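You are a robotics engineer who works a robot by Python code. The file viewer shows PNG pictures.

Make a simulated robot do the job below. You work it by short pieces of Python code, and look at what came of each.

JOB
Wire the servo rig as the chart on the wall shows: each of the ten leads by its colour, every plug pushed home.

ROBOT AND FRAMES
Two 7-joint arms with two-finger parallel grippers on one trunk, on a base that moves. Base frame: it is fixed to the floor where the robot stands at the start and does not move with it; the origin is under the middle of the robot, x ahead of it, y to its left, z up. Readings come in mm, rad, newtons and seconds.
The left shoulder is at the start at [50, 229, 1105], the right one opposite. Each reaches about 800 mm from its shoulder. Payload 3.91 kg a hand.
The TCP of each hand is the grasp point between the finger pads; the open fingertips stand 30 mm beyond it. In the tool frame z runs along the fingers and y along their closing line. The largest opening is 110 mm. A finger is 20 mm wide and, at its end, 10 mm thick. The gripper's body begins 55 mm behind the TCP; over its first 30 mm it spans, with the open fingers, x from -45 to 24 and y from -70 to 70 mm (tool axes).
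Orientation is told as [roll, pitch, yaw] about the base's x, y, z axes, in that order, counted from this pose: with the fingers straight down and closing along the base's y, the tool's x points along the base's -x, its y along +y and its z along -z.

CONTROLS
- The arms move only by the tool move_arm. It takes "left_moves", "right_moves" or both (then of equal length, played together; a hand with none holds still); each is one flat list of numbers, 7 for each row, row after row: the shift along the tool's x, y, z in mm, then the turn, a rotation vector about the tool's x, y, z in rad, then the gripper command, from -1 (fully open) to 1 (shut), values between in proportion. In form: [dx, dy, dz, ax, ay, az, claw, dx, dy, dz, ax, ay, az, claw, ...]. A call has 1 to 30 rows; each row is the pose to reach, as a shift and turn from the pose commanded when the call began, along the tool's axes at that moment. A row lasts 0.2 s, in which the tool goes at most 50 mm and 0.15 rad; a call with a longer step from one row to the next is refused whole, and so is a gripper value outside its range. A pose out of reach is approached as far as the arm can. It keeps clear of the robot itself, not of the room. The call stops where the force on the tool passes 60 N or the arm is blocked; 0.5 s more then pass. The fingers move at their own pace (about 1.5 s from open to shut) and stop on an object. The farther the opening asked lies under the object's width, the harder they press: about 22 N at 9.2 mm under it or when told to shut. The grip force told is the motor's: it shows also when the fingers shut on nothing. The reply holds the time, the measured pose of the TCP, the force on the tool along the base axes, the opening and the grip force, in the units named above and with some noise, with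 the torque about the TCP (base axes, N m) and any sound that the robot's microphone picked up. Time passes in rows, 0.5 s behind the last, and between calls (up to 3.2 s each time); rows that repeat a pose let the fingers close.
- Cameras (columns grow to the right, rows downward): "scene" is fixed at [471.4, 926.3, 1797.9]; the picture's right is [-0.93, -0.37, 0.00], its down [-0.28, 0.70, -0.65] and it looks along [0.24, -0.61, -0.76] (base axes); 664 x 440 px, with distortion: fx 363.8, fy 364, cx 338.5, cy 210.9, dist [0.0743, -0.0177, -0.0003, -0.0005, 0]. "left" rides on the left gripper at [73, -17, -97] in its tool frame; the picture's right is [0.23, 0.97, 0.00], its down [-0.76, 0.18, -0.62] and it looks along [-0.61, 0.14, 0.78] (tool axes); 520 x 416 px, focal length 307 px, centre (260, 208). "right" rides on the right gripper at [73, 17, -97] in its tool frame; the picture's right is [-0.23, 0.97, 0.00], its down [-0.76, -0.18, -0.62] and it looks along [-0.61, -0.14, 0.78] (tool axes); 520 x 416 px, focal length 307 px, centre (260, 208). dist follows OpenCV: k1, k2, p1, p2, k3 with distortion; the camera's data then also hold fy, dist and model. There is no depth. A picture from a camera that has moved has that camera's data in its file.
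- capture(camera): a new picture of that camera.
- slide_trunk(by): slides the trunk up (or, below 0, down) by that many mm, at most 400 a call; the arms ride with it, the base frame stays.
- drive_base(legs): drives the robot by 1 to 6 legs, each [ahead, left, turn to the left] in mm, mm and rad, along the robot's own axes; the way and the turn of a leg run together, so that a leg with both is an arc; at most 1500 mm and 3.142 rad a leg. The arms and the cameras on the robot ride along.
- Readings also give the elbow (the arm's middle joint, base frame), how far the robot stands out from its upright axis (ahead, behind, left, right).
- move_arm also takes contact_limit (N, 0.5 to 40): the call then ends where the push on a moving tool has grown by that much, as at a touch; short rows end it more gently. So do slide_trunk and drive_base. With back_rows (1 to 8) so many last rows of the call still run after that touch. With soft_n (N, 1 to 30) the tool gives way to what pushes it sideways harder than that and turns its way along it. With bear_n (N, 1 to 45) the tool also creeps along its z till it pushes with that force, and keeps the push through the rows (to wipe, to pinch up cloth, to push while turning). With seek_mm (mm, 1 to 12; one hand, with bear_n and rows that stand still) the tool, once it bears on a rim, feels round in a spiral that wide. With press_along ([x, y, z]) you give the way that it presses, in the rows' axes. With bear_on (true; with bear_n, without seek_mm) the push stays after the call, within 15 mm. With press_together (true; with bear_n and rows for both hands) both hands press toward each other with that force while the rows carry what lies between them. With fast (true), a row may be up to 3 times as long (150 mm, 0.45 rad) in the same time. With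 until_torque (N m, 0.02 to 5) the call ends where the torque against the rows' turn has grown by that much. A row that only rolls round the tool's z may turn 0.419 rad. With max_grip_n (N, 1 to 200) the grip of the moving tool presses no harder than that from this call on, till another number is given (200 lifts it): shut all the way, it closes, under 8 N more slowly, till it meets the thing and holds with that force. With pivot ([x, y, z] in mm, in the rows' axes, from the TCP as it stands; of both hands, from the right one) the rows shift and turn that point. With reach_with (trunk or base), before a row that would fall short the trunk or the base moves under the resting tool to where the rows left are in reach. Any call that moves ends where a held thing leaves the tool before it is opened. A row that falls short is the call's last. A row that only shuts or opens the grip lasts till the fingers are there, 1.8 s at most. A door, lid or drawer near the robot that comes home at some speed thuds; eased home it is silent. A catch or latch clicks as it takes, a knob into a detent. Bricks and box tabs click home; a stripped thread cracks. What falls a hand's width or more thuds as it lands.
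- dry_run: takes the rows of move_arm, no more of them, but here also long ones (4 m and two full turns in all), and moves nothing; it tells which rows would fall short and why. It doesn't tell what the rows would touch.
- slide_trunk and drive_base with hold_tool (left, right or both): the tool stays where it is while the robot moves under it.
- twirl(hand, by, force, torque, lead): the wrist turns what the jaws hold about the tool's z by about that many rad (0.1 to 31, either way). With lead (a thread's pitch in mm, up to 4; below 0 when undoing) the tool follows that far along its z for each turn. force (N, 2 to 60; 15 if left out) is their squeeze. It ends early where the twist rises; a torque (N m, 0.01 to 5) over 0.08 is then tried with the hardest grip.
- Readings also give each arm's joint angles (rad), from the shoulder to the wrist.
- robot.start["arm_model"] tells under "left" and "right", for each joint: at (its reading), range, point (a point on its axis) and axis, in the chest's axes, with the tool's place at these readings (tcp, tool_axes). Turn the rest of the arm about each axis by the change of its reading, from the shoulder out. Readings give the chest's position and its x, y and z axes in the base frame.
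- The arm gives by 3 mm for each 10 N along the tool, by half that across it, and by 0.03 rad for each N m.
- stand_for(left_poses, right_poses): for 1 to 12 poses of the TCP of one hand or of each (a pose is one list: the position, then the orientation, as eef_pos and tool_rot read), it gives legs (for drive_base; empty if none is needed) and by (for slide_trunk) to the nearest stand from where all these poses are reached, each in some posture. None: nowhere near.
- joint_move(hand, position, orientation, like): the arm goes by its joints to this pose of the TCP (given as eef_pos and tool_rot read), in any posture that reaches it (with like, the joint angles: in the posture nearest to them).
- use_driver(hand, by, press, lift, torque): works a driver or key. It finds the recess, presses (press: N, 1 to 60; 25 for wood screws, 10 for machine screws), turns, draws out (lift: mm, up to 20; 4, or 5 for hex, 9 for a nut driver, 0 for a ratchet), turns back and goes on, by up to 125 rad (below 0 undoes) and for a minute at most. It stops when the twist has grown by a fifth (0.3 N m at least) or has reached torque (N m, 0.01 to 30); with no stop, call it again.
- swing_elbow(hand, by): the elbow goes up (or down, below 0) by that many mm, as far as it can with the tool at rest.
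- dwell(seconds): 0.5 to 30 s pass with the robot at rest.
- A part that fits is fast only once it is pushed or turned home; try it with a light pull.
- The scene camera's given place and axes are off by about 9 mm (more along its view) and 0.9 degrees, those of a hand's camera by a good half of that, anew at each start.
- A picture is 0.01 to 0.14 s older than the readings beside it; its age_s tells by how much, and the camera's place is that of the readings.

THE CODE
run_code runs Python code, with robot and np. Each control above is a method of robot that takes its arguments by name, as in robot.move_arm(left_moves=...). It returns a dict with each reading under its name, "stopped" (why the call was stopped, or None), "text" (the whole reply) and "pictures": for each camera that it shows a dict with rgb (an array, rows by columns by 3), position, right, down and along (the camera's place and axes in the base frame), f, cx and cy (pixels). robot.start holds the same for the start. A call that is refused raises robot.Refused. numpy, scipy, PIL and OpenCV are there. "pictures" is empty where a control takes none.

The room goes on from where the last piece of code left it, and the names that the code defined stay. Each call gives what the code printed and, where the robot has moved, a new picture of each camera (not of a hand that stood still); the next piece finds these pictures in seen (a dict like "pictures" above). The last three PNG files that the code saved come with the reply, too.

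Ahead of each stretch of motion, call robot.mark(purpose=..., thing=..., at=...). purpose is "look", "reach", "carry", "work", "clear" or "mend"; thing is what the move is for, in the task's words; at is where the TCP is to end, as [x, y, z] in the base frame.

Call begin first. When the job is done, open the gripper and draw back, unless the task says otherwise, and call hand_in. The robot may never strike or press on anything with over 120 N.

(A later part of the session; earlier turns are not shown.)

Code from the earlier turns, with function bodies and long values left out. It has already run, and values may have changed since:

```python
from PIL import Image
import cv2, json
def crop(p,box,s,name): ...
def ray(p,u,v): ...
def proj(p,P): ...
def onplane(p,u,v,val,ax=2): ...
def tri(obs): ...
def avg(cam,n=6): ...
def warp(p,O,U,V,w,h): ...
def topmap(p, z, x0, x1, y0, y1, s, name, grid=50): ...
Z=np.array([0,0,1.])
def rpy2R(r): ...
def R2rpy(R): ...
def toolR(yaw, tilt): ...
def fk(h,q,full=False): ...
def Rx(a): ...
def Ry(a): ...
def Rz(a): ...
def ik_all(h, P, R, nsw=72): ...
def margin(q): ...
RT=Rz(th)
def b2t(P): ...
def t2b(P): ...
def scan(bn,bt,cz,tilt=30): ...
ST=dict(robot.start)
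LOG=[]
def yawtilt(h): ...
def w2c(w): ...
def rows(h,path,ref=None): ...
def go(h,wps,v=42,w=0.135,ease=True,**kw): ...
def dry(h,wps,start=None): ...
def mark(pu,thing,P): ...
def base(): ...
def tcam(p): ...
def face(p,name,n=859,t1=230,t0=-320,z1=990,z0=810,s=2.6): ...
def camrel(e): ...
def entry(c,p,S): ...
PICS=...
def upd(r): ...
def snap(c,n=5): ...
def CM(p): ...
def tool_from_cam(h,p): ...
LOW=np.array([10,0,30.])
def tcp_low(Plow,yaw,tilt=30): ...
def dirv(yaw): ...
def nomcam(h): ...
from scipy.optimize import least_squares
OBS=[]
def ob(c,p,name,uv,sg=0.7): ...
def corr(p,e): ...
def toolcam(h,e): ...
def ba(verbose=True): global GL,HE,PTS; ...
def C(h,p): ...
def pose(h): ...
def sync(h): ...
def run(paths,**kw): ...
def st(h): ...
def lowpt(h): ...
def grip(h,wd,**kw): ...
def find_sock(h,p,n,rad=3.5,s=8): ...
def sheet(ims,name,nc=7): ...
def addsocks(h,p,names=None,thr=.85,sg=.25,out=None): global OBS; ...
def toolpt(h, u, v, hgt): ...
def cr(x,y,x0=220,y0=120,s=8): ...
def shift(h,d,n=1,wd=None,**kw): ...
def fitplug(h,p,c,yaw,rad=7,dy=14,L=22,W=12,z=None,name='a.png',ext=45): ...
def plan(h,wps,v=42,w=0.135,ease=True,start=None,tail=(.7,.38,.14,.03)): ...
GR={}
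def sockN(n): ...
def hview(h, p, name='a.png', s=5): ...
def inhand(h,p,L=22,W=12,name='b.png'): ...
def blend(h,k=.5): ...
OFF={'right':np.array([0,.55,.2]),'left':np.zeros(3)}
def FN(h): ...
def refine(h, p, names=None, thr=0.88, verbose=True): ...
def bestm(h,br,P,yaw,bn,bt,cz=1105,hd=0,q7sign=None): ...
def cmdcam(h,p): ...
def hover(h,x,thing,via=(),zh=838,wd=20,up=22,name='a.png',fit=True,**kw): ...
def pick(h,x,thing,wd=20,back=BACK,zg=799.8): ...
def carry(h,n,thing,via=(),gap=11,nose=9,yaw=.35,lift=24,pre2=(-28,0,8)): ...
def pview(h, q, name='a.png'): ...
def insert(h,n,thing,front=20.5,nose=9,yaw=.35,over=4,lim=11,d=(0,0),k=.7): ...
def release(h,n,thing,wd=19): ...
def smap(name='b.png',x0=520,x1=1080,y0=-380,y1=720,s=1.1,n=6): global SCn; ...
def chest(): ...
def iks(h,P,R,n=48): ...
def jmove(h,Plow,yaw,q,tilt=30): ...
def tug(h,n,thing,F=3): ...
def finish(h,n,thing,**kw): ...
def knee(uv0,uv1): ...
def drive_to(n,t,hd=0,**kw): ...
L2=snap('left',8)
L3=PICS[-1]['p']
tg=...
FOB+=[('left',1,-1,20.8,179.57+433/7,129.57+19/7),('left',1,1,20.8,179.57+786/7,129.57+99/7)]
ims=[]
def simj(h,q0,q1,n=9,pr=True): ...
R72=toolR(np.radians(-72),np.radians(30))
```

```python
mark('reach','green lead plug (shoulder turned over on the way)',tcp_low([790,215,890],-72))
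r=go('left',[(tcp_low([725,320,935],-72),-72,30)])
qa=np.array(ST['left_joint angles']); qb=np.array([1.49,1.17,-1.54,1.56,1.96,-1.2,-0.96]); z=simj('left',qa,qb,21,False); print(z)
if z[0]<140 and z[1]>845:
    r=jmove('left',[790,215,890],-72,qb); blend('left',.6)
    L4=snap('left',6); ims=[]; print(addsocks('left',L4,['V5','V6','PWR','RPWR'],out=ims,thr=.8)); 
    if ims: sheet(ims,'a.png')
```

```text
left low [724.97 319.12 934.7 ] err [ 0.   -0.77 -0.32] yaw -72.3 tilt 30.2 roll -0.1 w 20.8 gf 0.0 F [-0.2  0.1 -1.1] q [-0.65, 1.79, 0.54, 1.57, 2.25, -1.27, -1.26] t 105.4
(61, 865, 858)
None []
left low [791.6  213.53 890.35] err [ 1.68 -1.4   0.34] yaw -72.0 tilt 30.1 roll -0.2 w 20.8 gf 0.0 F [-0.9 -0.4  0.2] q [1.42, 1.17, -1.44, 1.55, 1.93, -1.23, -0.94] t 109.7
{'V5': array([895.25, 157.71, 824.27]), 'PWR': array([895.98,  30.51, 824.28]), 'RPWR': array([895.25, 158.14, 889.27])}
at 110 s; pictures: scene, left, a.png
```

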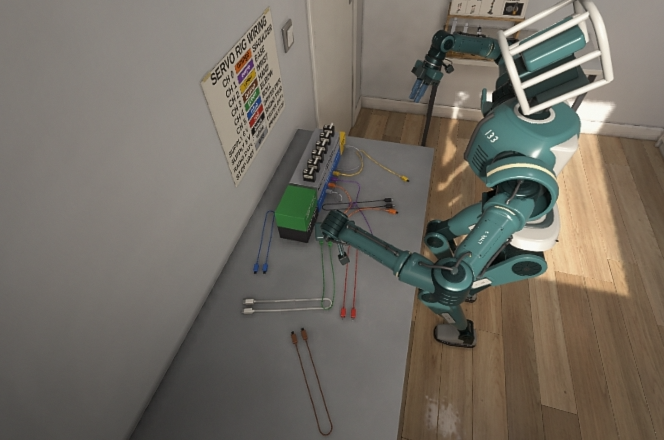

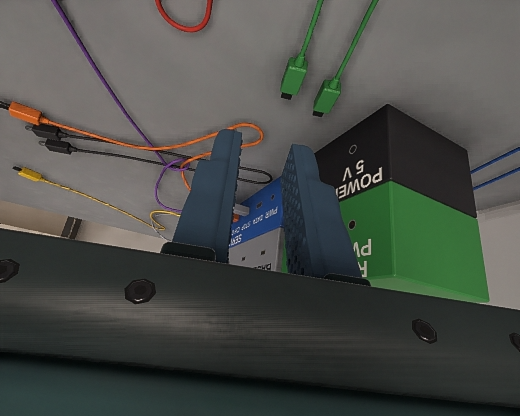

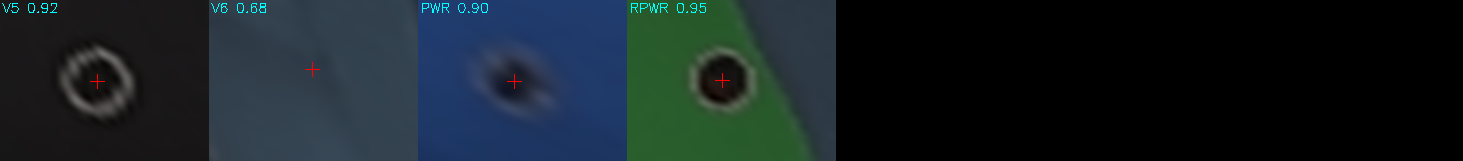

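```python
def fit_he(h,skip=()):
    os=[o for o in OBS if o[0]==h and o[2] not in skip]; pics=[]
    for o in os:
        if not any(o[1] is p for p in pics): pics.append(o[1])
    def res(x):
        r=[]
        for i,p in enumerate(pics):
            e=x[6+6*i:12+6*i]; oo=[o for o in os if o[1] is p]
            uv=proj(corr(corr(p,e),x[:6]),[PTS[o[2]] for o in oo]); r+=list(((uv-np.array([o[3:5] for o in oo]))/np.array([[max(o[5],.3)] for o in oo])).ravel())+list(e[:3]/.7)+list(e[3:]/1.5)
        for hh,sx,sy,w,u,v in FOB:
            if hh==h and sx==1: r+=list((proj(toolcam(h,x[:6]),[sx*GL[5],sy*(w/2+GL[7]),GL[6]])[0]-[u,v])/.4)
        return np.array(r+list(x[:6]/[3.5,3.5,3.5,6,6,6]))
    s=least_squares(res,np.r_[HE[h],np.zeros(6*len(pics))],loss='soft_l1'); sd=np.sqrt(np.diag(np.linalg.pinv(s.jac.T@s.jac)))
    nf=2*len([f for f in FOB if f[0]==h and f[1]==1]); print(h,HE[h],'->',s.x[:6],'+-',sd[:6],'rms %.2f'%np.sqrt(np.mean(s.fun**2)),'fing',s.fun[-6-nf:-6]*.4); HE[h]=s.x[:6]
fit_he('left')
x3=fitplug('left',L3,[822.9,175,-72][:2],-72,name=None); x4=fitplug('left',cmdcam('left',L4),[822.9,175],-72,name='b.png',ext=40)
XG1=fitplug('left',L4,[853,175],-72,name=None)
print('rig corner',onplane(C('left',L4),387.5,104,802.2),onplane(C('left',L3),402.5,121,802.2),'rear',onplane(C('left',L4),468,150,802.2))
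```

```text
left [ 0.2   2.96  4.43 -0.82 -8.89 -4.68] -> [ 0.24  2.77  4.52 -1.24 -9.01 -3.26] +- [0.26 0.24 0.31 1.43 1.47 1.29] rms 0.55 fing [-0.05  0.08 -0.25 -0.16  0.04  0.07  0.96 -0.13]
plug [822.9  177.1  -70.98] score 2.95
plug [822.1  176.3  -69.98] score 2.92
plug [853.   174.2  -70.23] score 3.04
rig corner [895.98 192.35 802.2 ] [897.18 194.26 802.2 ] rear [993.54 194.44 802.2 ]
at 110 s; pictures: b.png
```

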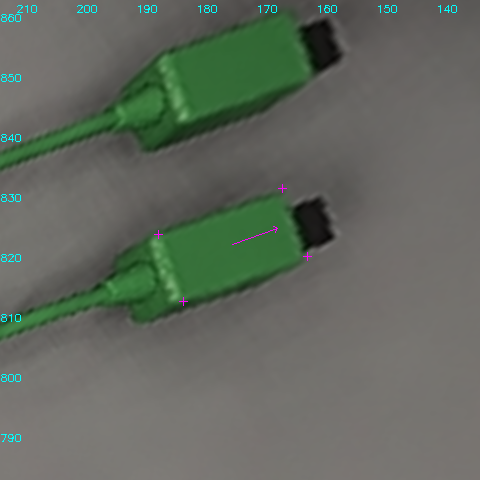

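```python
OFF['left']=np.array([0,.1,1.1])
if pick('left',[822.4,176.3,-70.5],'green lead plug',back=9.3,zg=799.6):
    carry('left','CH4','green lead plug to CH 4',via=[([765,60,865],-45),([780,-140,865],-15)])
    smap(x0=520,x1=1060,y0=-300,y1=520,s=1.3)
```

```text
left low [821.25 186.63 800.03] err [1.93 1.63 0.42] yaw -70.6 tilt 30.1 roll 0.0 w 20.9 gf 0.2 F [-0.4  0.3  1.4] q [1.28, 1.01, -1.5, 1.41, 1.89, -1.04, -0.99] t 111.8
left low [821.09 186.65 800.05] err [1.71 1.66 0.43] yaw -70.6 tilt 30.2 roll 0.1 w 12.1 gf 21.9 F [0.2 0.4 1.8] q [1.28, 1.01, -1.5, 1.41, 1.89, -1.04, -0.99] t 112.4
grasp z 800.2
left low [ 857.27 -201.19  818.29] err [ 0.4   1.03 -1.02] yaw 0.1 tilt 30.1 roll -0.1 w 12.0 gf 22.6 F [0.8 0.2 0.4] q [1.36, -0.12, -1.6, 1.09, 0.88, -1.31, 1.32] t 115.9
refine ['CH5'] d [-0.23 -1.02 -0.46] rms 0.12
true low [ 857.02 -202.26  817.8 ] cmd [ 856.81 -202.13  819.3 ]
at 116 s; pictures: scene, left, a.png, b.png
```

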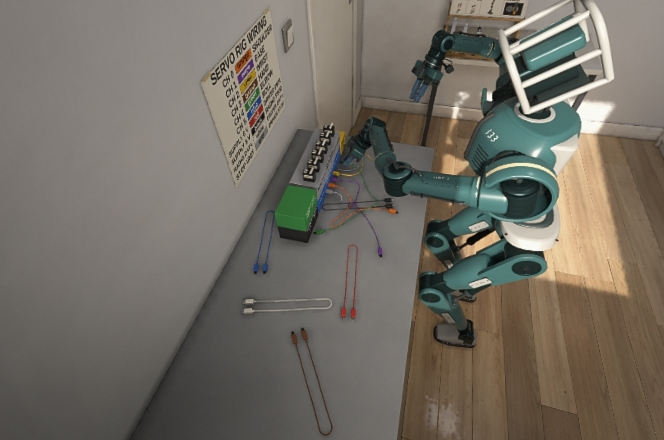

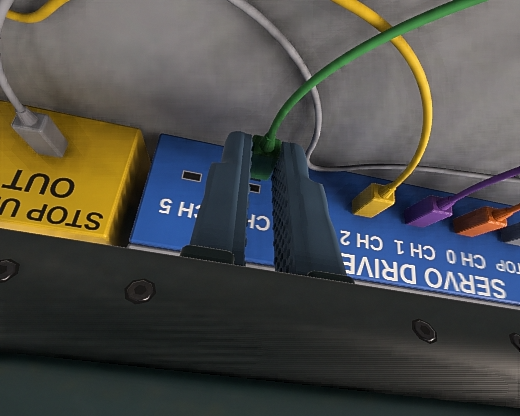

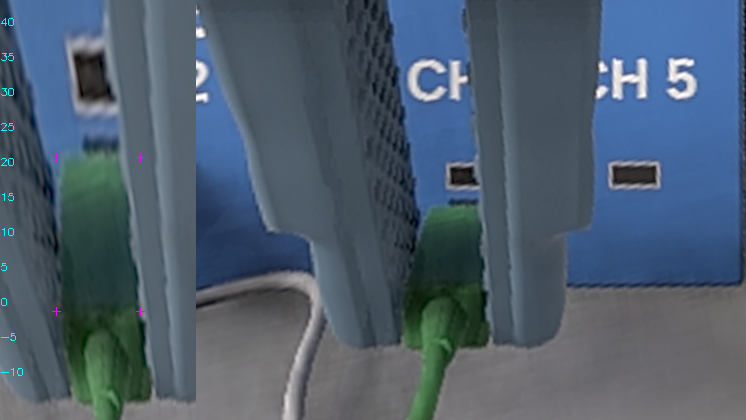

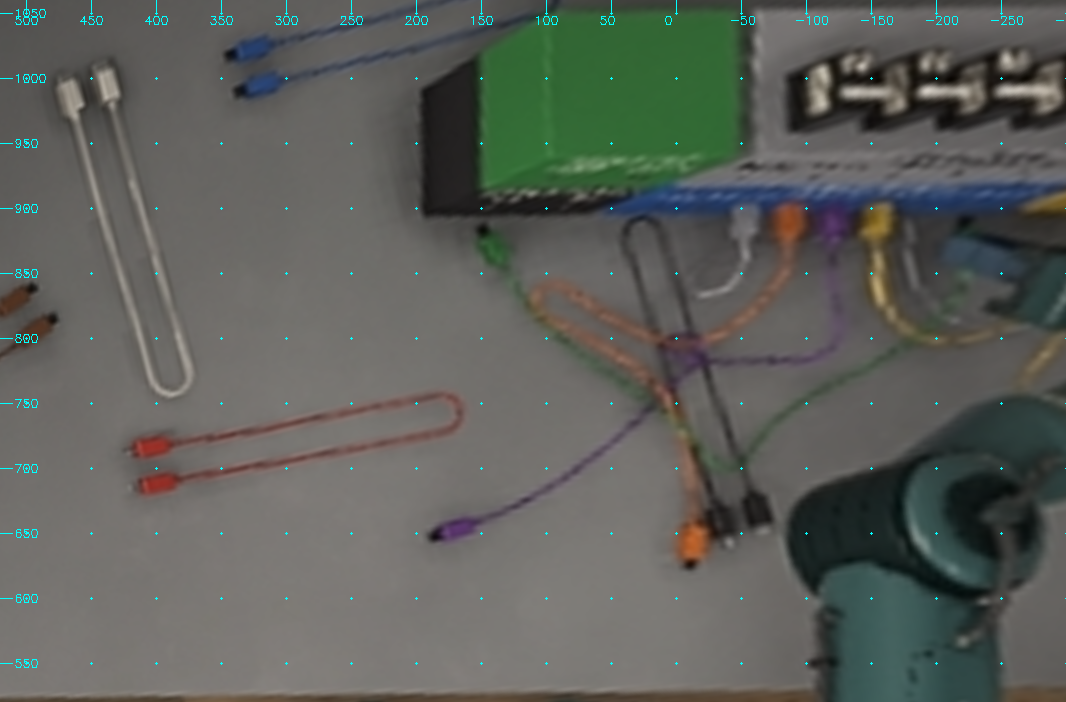

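```python
ok=finish('left','CH4','green lead plug',front=21)
def depthview(h,q,names,name='b.png'):
    q=C(h,q); ims=[]
    for n in names:
        P=PTS[n]; im=warp(q,[P[0]+8,P[1]+16,P[2]+5],[0,-1/6,0],[-1/6,0,0],192,260).copy()
        for x in (0,-22): cv2.line(im,(0,int((8-x)*6)),(30,int((8-x)*6)),(255,0,255),1); cv2.line(im,(162,int((8-x)*6)),(192,int((8-x)*6)),(255,0,255),1)
        cv2.putText(im,n,(2,12),0,.45,(0,255,255),1); ims.append(im)
    sheet(ims,name,min(len(ims),7))
depthview('left',GR['left_pre'],['OUT','CH2','CH1','CH0'])
crop(GR['left_pre'],(0,90,100,180),6,'c.png')
```

```text
>> ['heard: snap']
left low [ 875.49 -201.82  819.47] err [-2.42  0.16  0.21] yaw 0.8 tilt 29.6 roll 0.0 w 12.0 gf 22.4 F [-6.4  1.5  0.2] q [1.36, -0.16, -1.58, 0.97, 0.9, -1.28, 1.24] t 118.1
refine ['CH5'] d [-0.39 -0.42 -0.73] rms 0.08
home expected [ 874.11 -202.06  819.3 ] true-home [ 0.97 -0.2  -0.59]
pull 2.7 N moved [-0.9  0.  -0.2]
left low [ 875.73 -202.09  820.23] err [ 0.36 -0.07  0.93] yaw 0.7 tilt 30.0 roll -0.0 w 19.2 gf 0.0 F [-0.3  0.   0.7] q [1.36, -0.15, -1.58, 0.98, 0.89, -1.28, 1.25] t 119.8
refine ['CH5'] d [-0.37 -0.19 -0.73] rms 0.08
at 120 s; pictures: scene, left, a.png, b.png, c.png
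```

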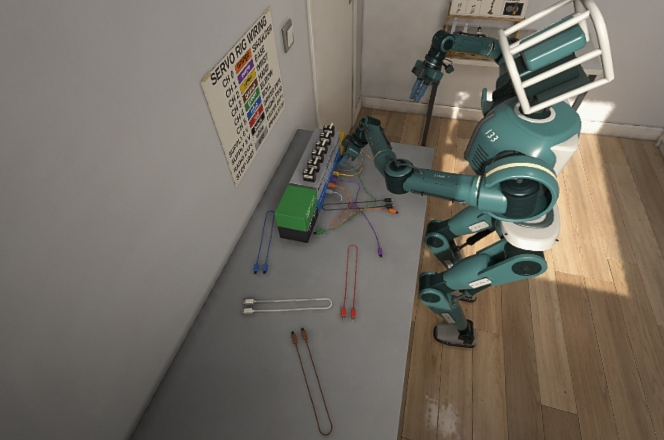

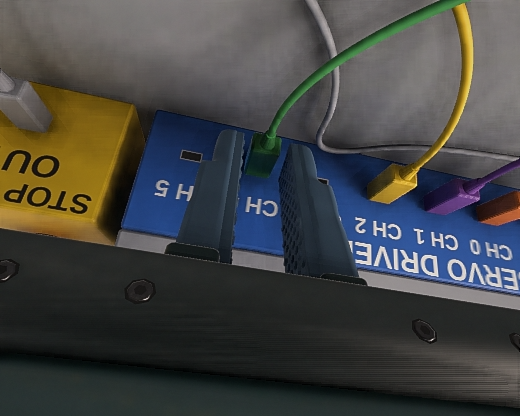

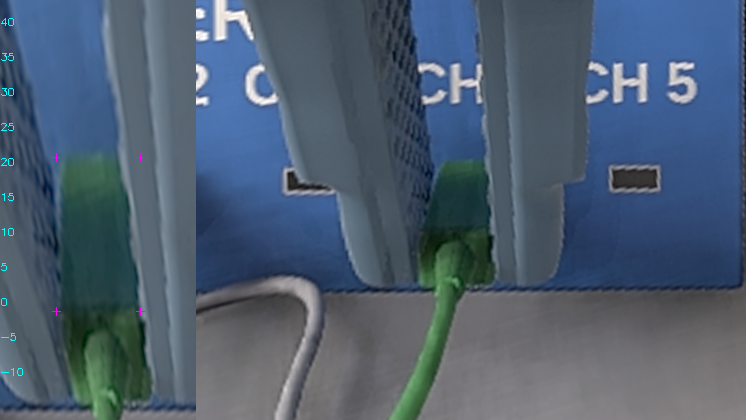

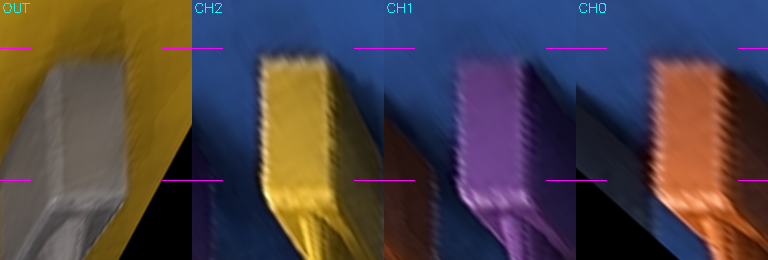

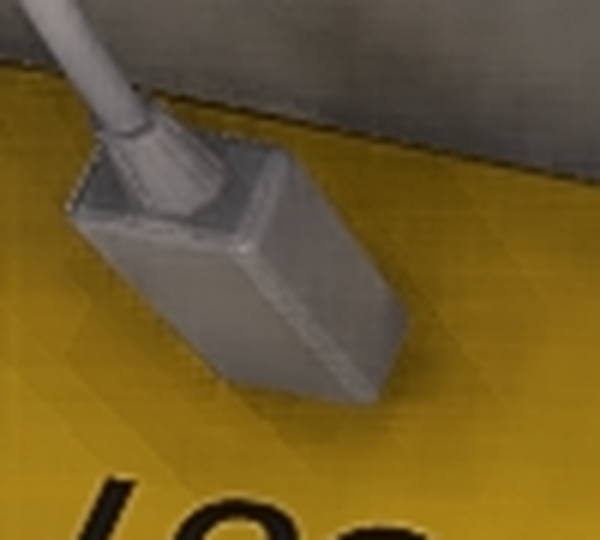

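```python
p=hover('left',[866,141,12],'green lead, second plug',via=[([800,-130,880],3),([800,80,875],10)],zh=845,fit=False)
x=fitplug('left',p,[872,142],30,name='b.png',ext=45,dy=20)
```

```text
left low [857.18 139.35 845.89] err [0.49 0.42 0.9 ] yaw 11.9 tilt 29.9 roll -0.1 w 19.2 gf 0.2 F [ 0.7 -0.5 -0.5] q [1.38, 0.82, -1.53, 1.72, 0.94, -1.27, 1.2] t 122.9
plug [869.5  140.    33.75] score 2.90
at 123 s; pictures: scene, left, b.png
```

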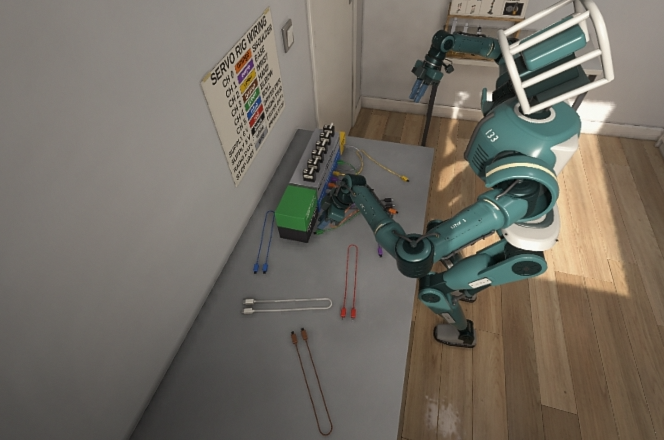

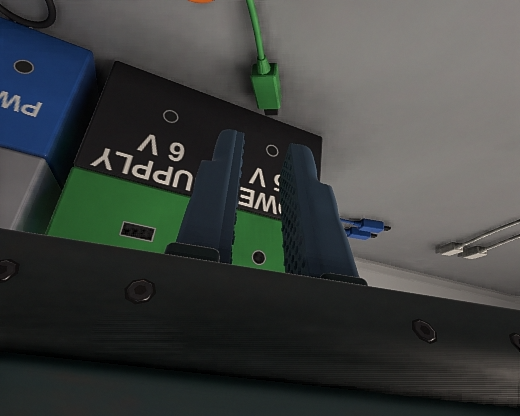

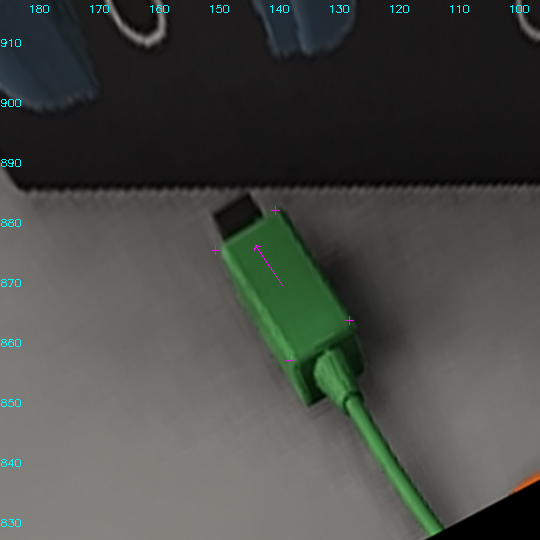

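```python
print(addsocks('left',PICS[-1]['p'],['V5','V6','PWR','RPWR','RDATA'],thr=.85))
if pick('left',[869.5,140.0,20],'green lead, second plug',wd=25,back=9.3,zg=799.6) and GR['left']['w']<13:
    carry('left','ELBOW','green lead plug to ELBOW',via=[([848,128,828],16),([800,20,895],3)],lift=0,pre2=(-28,4,6))
```

```text
{'V5': array([895.26, 156.71, 825.64]), 'V6': array([895.6 ,  97.2 , 826.01]), 'PWR': array([895.98,  30.01, 826.28]), 'RPWR': array([895.25, 156.89, 890.15]), 'RDATA': array([895.6 ,  97.28, 890.39])}
left low [859.95 136.13 799.83] err [-0.8  -0.92  0.21] yaw 20.0 tilt 30.1 roll 0.4 w 24.9 gf 0.1 F [-0.8  0.3 -0.5] q [1.31, 0.74, -1.57, 1.64, 0.84, -1.28, 1.38] t 124.4
left low [859.97 136.12 799.95] err [-0.79 -0.92  0.33] yaw 20.0 tilt 30.1 roll 0.4 w 12.0 gf 22.5 F [-1.5 -0.8 -0.2] q [1.31, 0.74, -1.57, 1.64, 0.84, -1.28, 1.38] t 125.0
grasp z 800.3
left low [855.81 -77.39 883.16] err [-0.19  0.86 -1.07] yaw 0.5 tilt 29.8 roll 0.4 w 11.9 gf 22.1 F [-0.2 -0.2 -0.1] q [1.47, 0.29, -1.53, 1.52, 0.97, -1.42, 1.28] t 127.5
refine ['BASE', 'SHOULDER', 'WRIST', 'ROLL', 'V6', 'PWR', 'DATA', 'CH3'] d [-1.25 -0.85  0.95] rms 1.75
true low [854.67 -78.52 884.22] cmd [856.1  -78.48 884.25]
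at 128 s; pictures: scene, left, a.png
```

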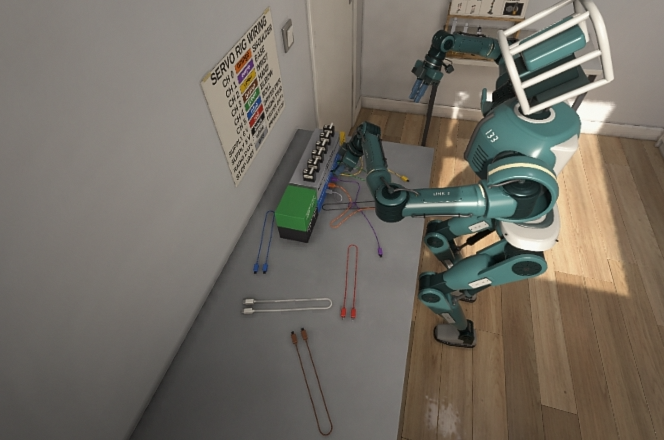

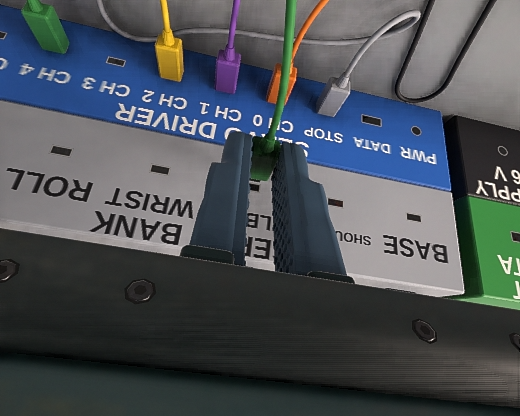

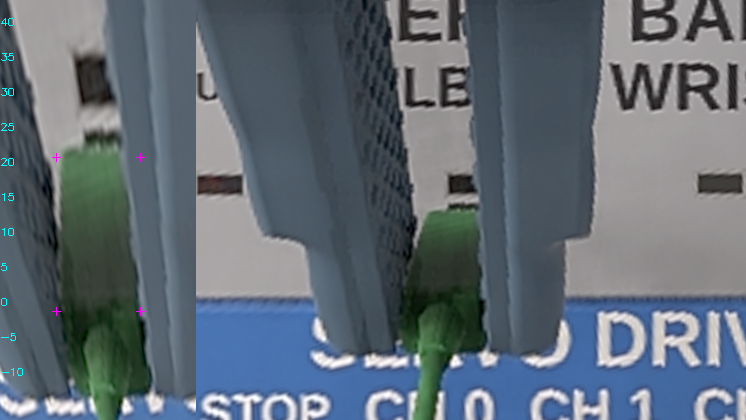

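```python
OFF['left']=np.array([0,.0,.9])
ok=finish('left','ELBOW','green lead plug',front=22)
```

```text
>> ['heard: snap']
left low [874.31 -77.35 883.93] err [-1.89  1.02 -0.08] yaw 0.4 tilt 29.6 roll 0.2 w 11.9 gf 21.6 F [-6.5  2.  -0.8] q [1.46, 0.26, -1.52, 1.43, 0.98, -1.39, 1.22] t 129.8
refine ['BASE', 'SHOULDER', 'WRIST', 'ROLL', 'PWR', 'DATA', 'CH3'] d [-0.81 -0.98  0.4 ] rms 1.82
home expected [872.4  -78.51 884.05] true-home [1.11 0.3  0.34]
pull 1.7 N moved [-0.7 -0.6 -1.9]
left low [876.32 -77.82 884.35] err [2.57 0.56 0.27] yaw 0.4 tilt 30.3 roll 0.2 w 19.0 gf 0.1 F [-0.2 -0.3  0.4] q [1.46, 0.27, -1.53, 1.44, 0.97, -1.38, 1.23] t 131.2
refine ['BASE', 'SHOULDER', 'WRIST', 'ROLL', 'DATA'] d [-2.9  -0.63 -0.33] rms 1.38
at 131 s; pictures: scene, left, a.png
```

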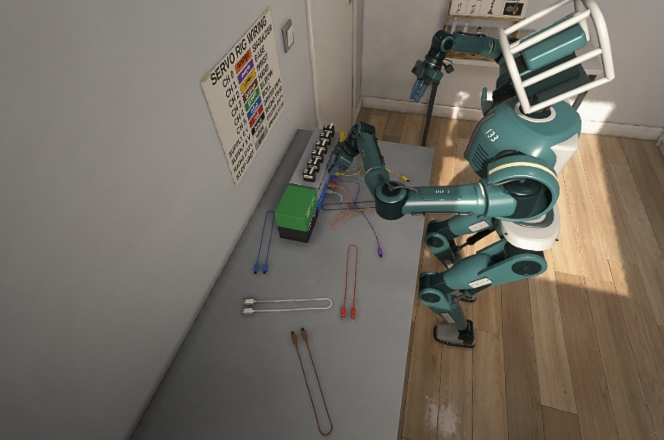

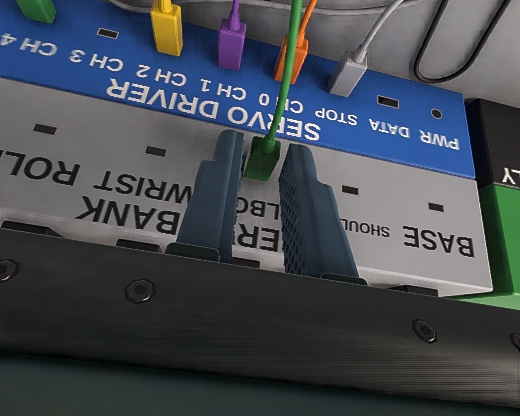

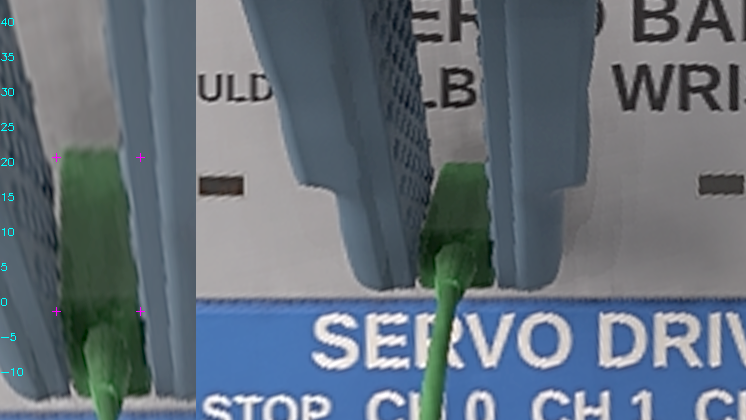

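```python
Rp=snap('right',10); topmap(C('right',Rp),805,590,900,-330,150,3,'a.png',grid=50)
topmap(C('left',L4),805,590,900,-150,200,3,'b.png',grid=50)
```

```text
at 131 s; pictures: a.png, b.png
```

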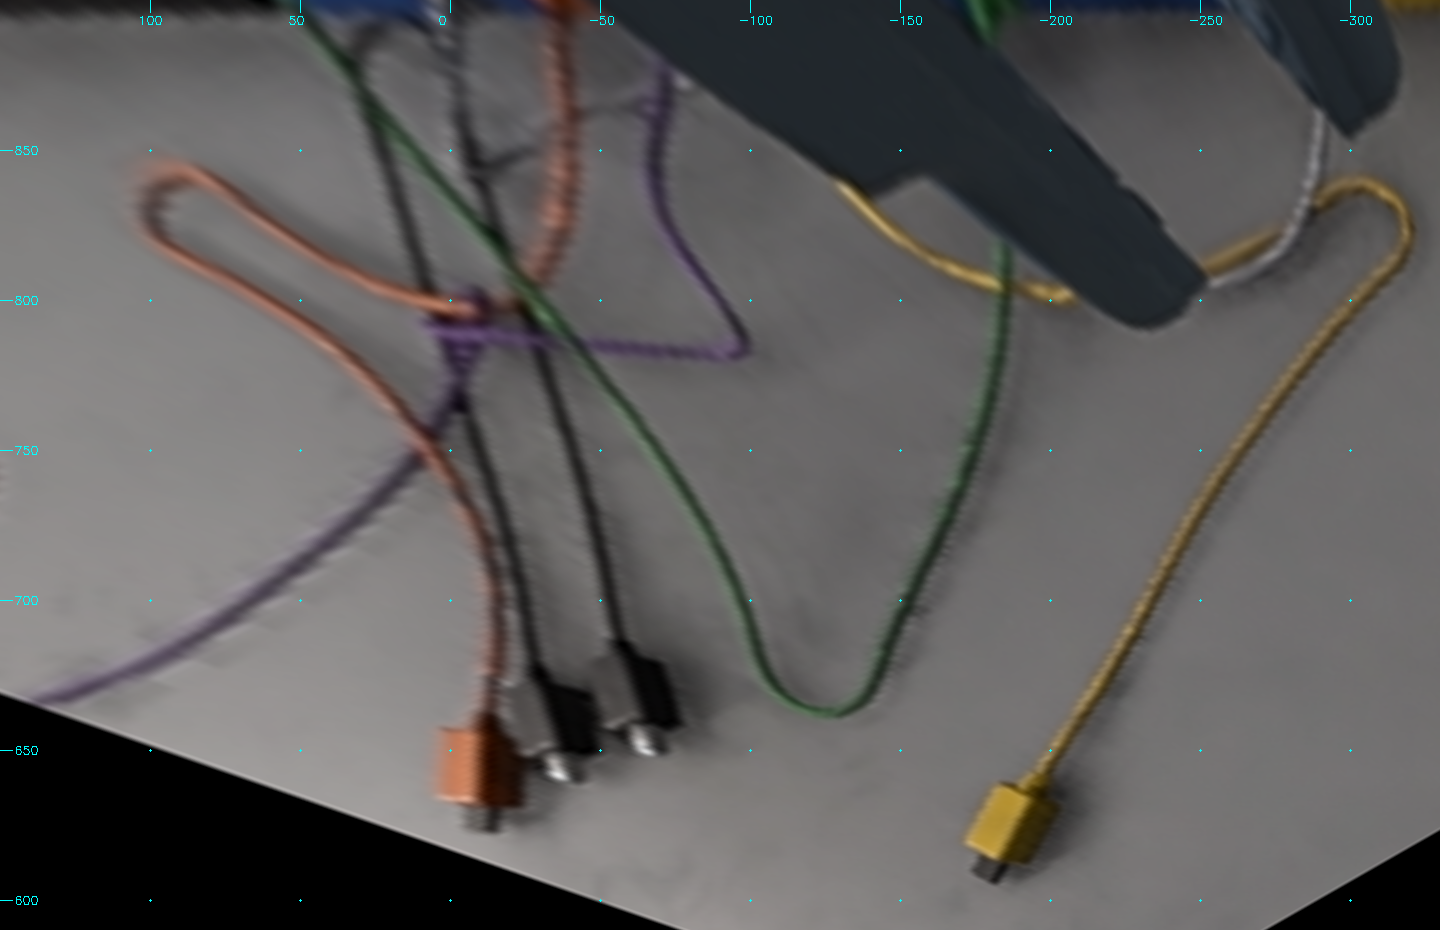

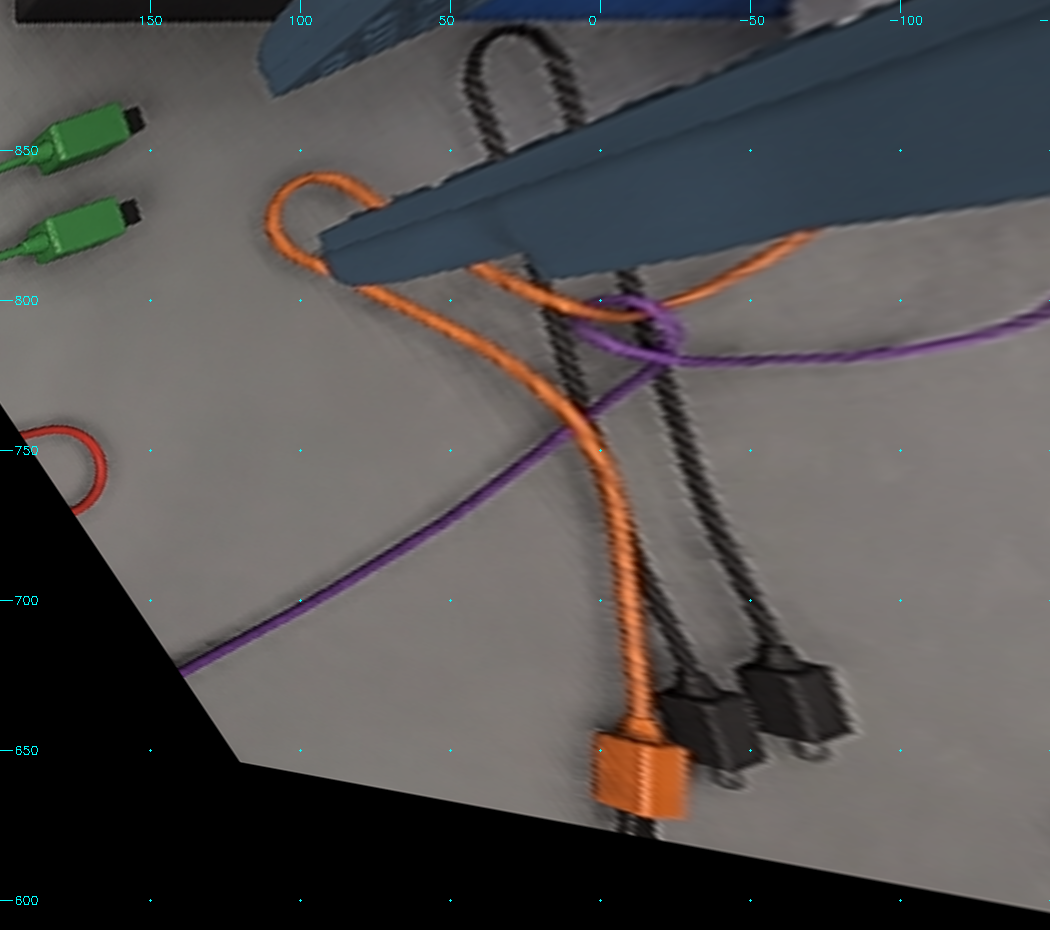

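```python
x=hover('left',[659,-35.7,-162],'black lead plug',via=[([770,-55,915],-50)],name='b.png',ext=45,wd=17)
```

```text
left low [670.5  -33.04 838.16] err [ 2.45 -0.05  0.15] yaw -162.2 tilt 30.1 roll 0.4 w 16.9 gf 0.0 F [-0.1  0.2 -0.3] q [1.31, 0.49, -1.47, 1.59, 1.86, -1.63, -1.73] t 136.5
plug [ 659.1   -34.2  -162.02] score 3.11
at 137 s; pictures: scene, left, b.png
```

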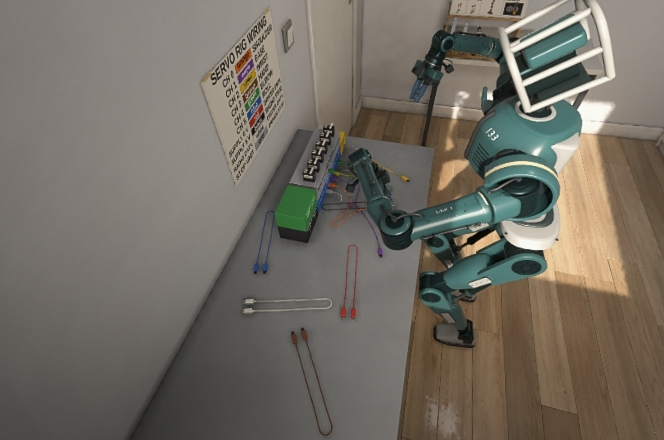

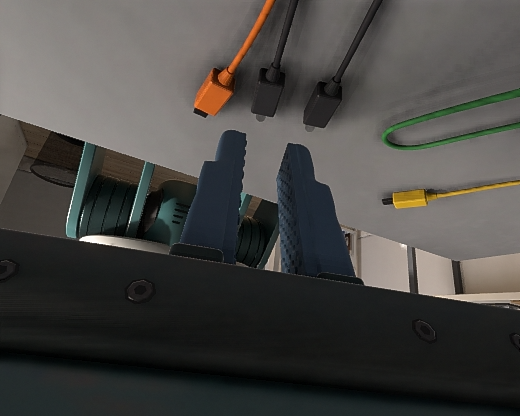

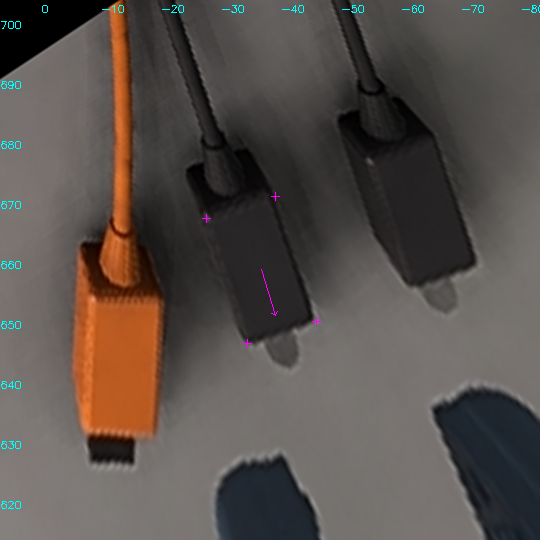

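```python
xx=np.r_[x[:2]+dirv(-162+90)[:2]*1.3,-162]; print(xx)
if pick('left',xx,'black lead plug',wd=17,back=9.3,zg=799.6) and GR['left']['w']<13:
    carry('left','V5','black lead plug to SUPPLY 5 V',via=[([690,50,838],-115),([770,135,840],-45)],nose=10)
    smap(x0=520,x1=920,y0=-300,y1=450,s=1.5)
```

```text
[ 659.5   -35.44 -162.  ]
left low [671.   -33.62 805.45] err [ 2.78 -1.07  5.83] yaw -162.1 tilt 30.2 roll -0.1 w 16.9 gf 0.2 F [ 2.2 -0.1 10.7] q [1.25, 0.47, -1.49, 1.54, 1.8, -1.6, -1.77] t 137.9
left low [672.27 -32.24 804.96] err [3.86 0.35 5.37] yaw -161.8 tilt 29.9 roll 0.0 w 11.6 gf 21.9 F [ 2.1  0.5 10.1] q [1.25, 0.48, -1.49, 1.54, 1.8, -1.6, -1.77] t 138.5
grasp z 800.2
left low [854.68 157.8  819.54] err [0.96 1.14 0.51] yaw 0.2 tilt 29.9 roll 0.1 w 11.6 gf 22.3 F [ 0.1  0.5 -0.6] q [1.22, 0.9, -1.41, 1.71, 0.93, -1.14, 0.92] t 143.9
refine ['V6'] d [-0.56 -0.88 -0.91] rms 0.12
true low [854.11 156.87 818.6 ] cmd [853.75 156.64 819.04]
at 144 s; pictures: scene, left, a.png, b.png
```

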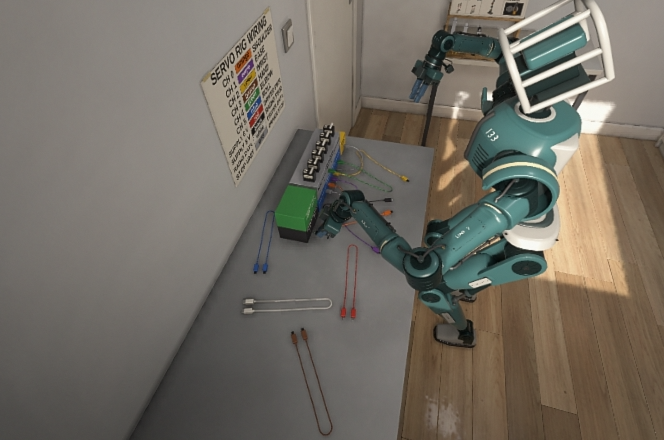

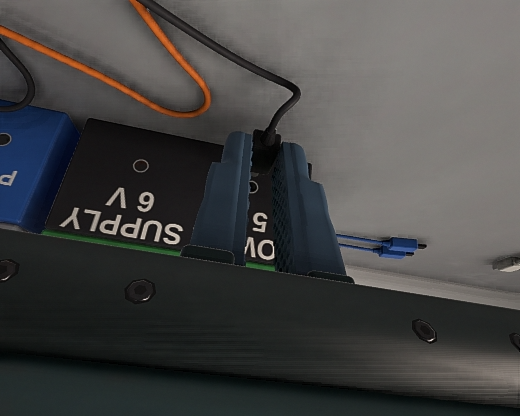

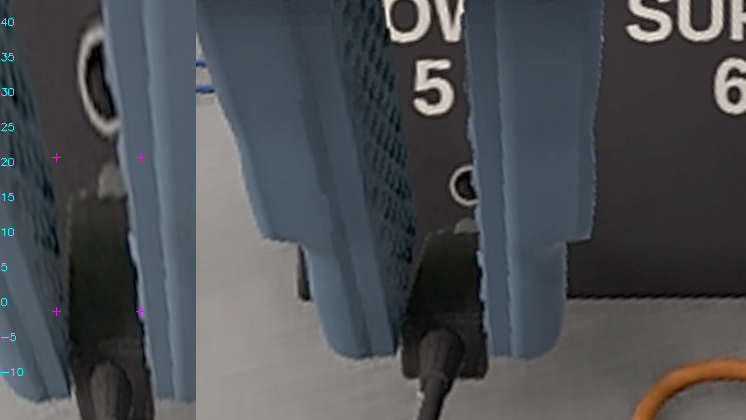

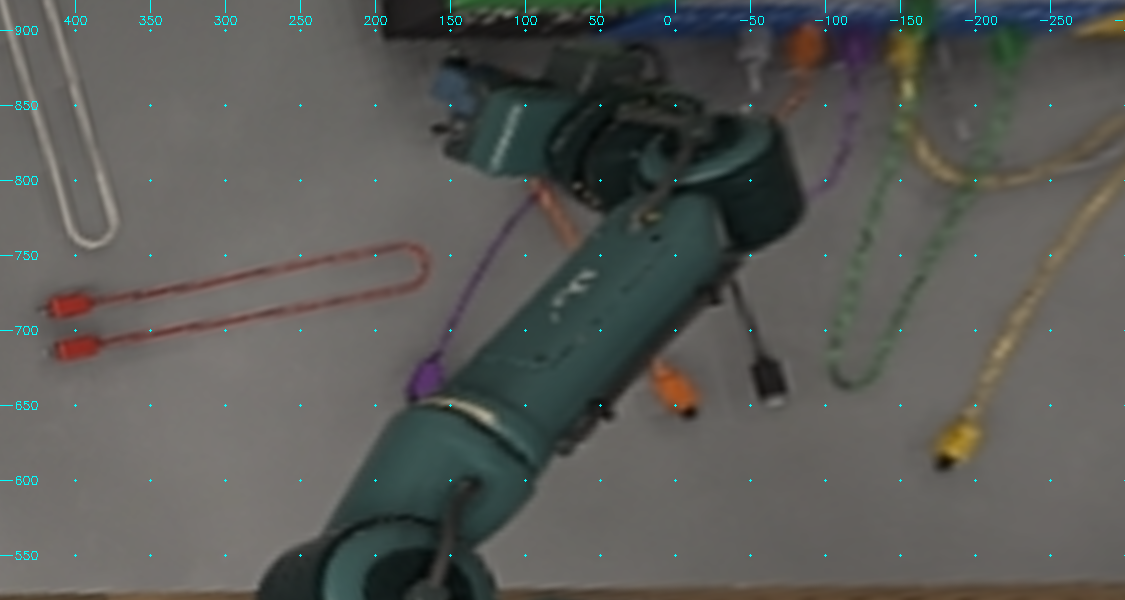

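```python
GR['left']['z']=805.1
def gam(a,g=.5): return (255*(np.asarray(a)/255.)**g).astype(np.uint8)
A=[gam(Image.fromarray(p['rgb']).crop((215,105,305,205)).resize((540,600),Image.LANCZOS)) for p in (GR['left']['pic'],GR['left_pre'])]
Image.fromarray(np.hstack(A)).save('b.png'); pview('left',GR['left_pre'])
for l in LOG[-4:-1]:
    Pf,Rf=fk('left',np.array(l['left_joint angles'])); print(Pf+Rf@LOW+RT.T@np.array(l['chest position']), RT.T@np.array(l['left_eef_pos'])+RT.T@rpy2R(l['left_tool_rot'])@LOW)
```

```text
[667.35 -32.39 837.92] [668.29 -32.92 838.22]
[668.   -32.55 804.31] [668.99 -31.54 804.05]
[668.8  -30.99 803.74] [669.7  -31.36 803.22]
at 144 s; pictures: b.png, a.png
```

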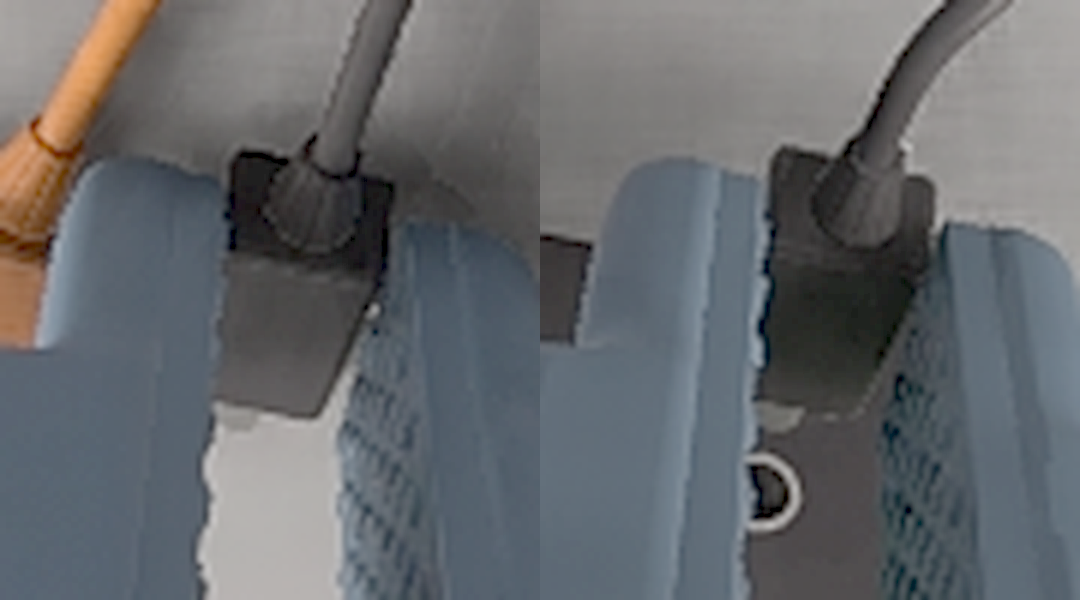

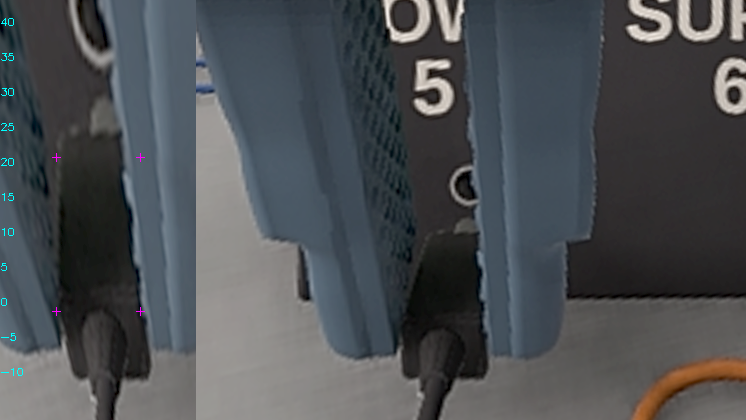

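```python
GR['left']['z']=804.0
ok=finish('left','V5','black lead plug',front=22.3,nose=10)
```

```text
>> ['heard: snap']
left low [871.95 157.63 824.99] err [-2.54  0.77  2.21] yaw 0.8 tilt 29.5 roll 0.2 w 11.6 gf 22.5 F [-5.5  0.   0.6] q [1.24, 0.85, -1.4, 1.63, 0.96, -1.15, 0.87] t 146.2
refine ['V6'] d [-0.82 -0.23 -1.82] rms 0.09
home expected [870.75 156.7  822.84] true-home [0.35 0.69 0.3 ]
pull 2.1 N moved [-1.1  0.9  0.1]
left low [873.67 155.27 823.38] err [ 1.35 -1.53  0.54] yaw 0.7 tilt 30.0 roll 0.1 w 18.7 gf 0.0 F [-0.6  0.3 -0.6] q [1.23, 0.86, -1.4, 1.64, 0.95, -1.14, 0.88] t 147.8
refine ['V6'] d [-0.35  0.7  -0.86] rms 0.10
at 148 s; pictures: scene, left, a.png
```

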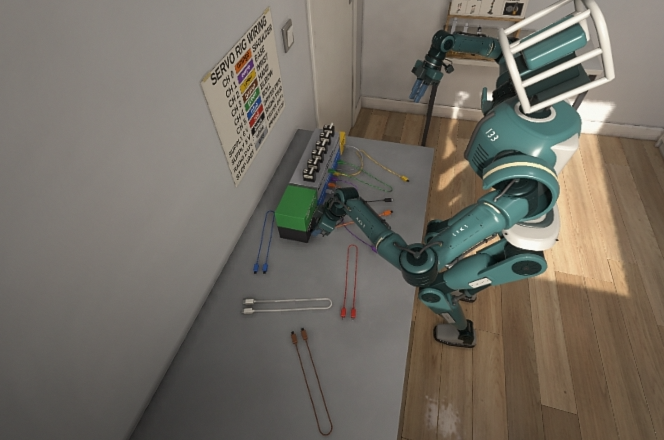

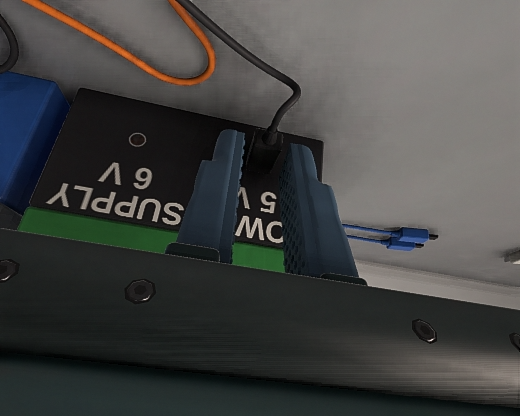

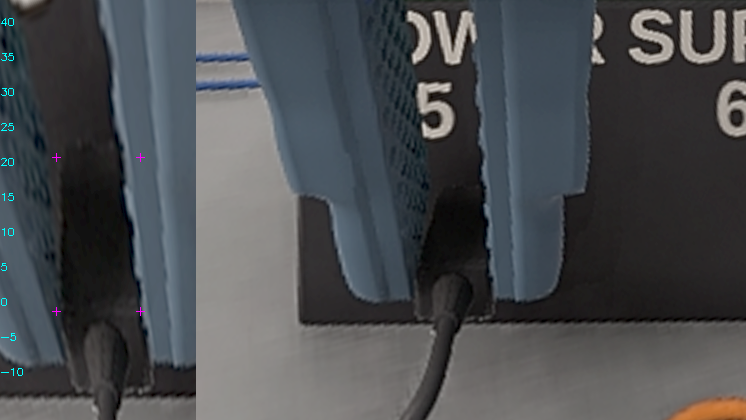

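```python
def fklow(h):
    Pf,Rf=fk(h,np.array(ST[h+'_joint angles'])); c,A=chest(); return c+A@(Pf+Rf@LOW)
def eeflow(h): return RT.T@np.array(ST[h+'_eef_pos'])+RT.T@rpy2R(ST[h+'_tool_rot'])@LOW
def pick(h,x,thing,wd=20,back=9.3,zg=799.6,tilt=30):
    low=np.array([x[0],x[1],0])-dirv(x[2])*back
    mark('reach',thing,tcp_low(low+Z*zg,x[2],tilt))
    r=go(h,[(tcp_low(low+Z*(zg+14),x[2],tilt),x[2],tilt,wd),(tcp_low(low+Z*zg,x[2],tilt),x[2],tilt,wd)],v=16,w=.1)
    fz=FN(h)[2]; z=(lowpt(h)[2]+eeflow(h)[2]+fklow(h)[2]+.6)/3
    if r['stopped'] or z>801.8 or fz>7: print('NOT DOWN',z,fz); return False
    grip(h,0); fz=(fz+FN(h)[2])/2
    zz=800.2 if fz>1.2 else max(800.3,.35*zg+.65*z); GR[h]=dict(z=zz,w=ST[h+'_gripper_width'],pic=snap(h,4)); print('grasp z %.1f (%.1f) fz %.1f w'%(zz,z,fz),GR[h]['w'])
    return ST[h+'_gripper_width']>8
x=hover('left',[716.3,403,99],'red lead plug',via=[([800,240,870],35)],name='b.png',ext=40)
if x is not None and np.hypot(x[0]-716.3,x[1]-403)<5 and pick('left',x,'red lead plug') and GR['left']['w']<13:
    carry('left','V6','red lead plug to SUPPLY 6 V',via=[([760,240,862],50),([800,115,855],12)],nose=10,pre2=(-24,2,10))
```

```text
left low [717.64 394.39 837.38] err [-0.15  0.73 -0.63] yaw 99.2 tilt 30.1 roll -0.1 w 18.7 gf 0.0 F [-0.  -0.1  0.2] q [1.2, 1.2, -1.35, 1.68, 1.0, -1.77, 2.18] t 151.5
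plug [718.5  403.5   99.27] score 3.98
left low [720.29 393.95 799.1 ] err [ 0.27 -0.36 -0.5 ] yaw 99.2 tilt 30.0 roll -0.0 w 18.7 gf 0.0 F [ 0.2 -0.4  0.9] q [1.13, 1.17, -1.37, 1.63, 0.97, -1.68, 2.2] t 152.9
grasp z 800.3 (800.1) fz 0.2 w 12.1
left low [854.49  97.46 821.18] err [0.32 0.66 2.04] yaw 0.3 tilt 30.1 roll -0.1 w 12.1 gf 21.6 F [-0.3  0.2 -0.7] q [1.24, 0.77, -1.44, 1.72, 0.88, -1.21, 1.05] t 157.1
refine ['PWR', 'DATA'] d [-1.58 -0.14 -1.27] rms 0.55
true low [852.88  97.3  819.87] cmd [854.1   96.87 819.13]
at 157 s; pictures: scene, left, b.png, a.png
```

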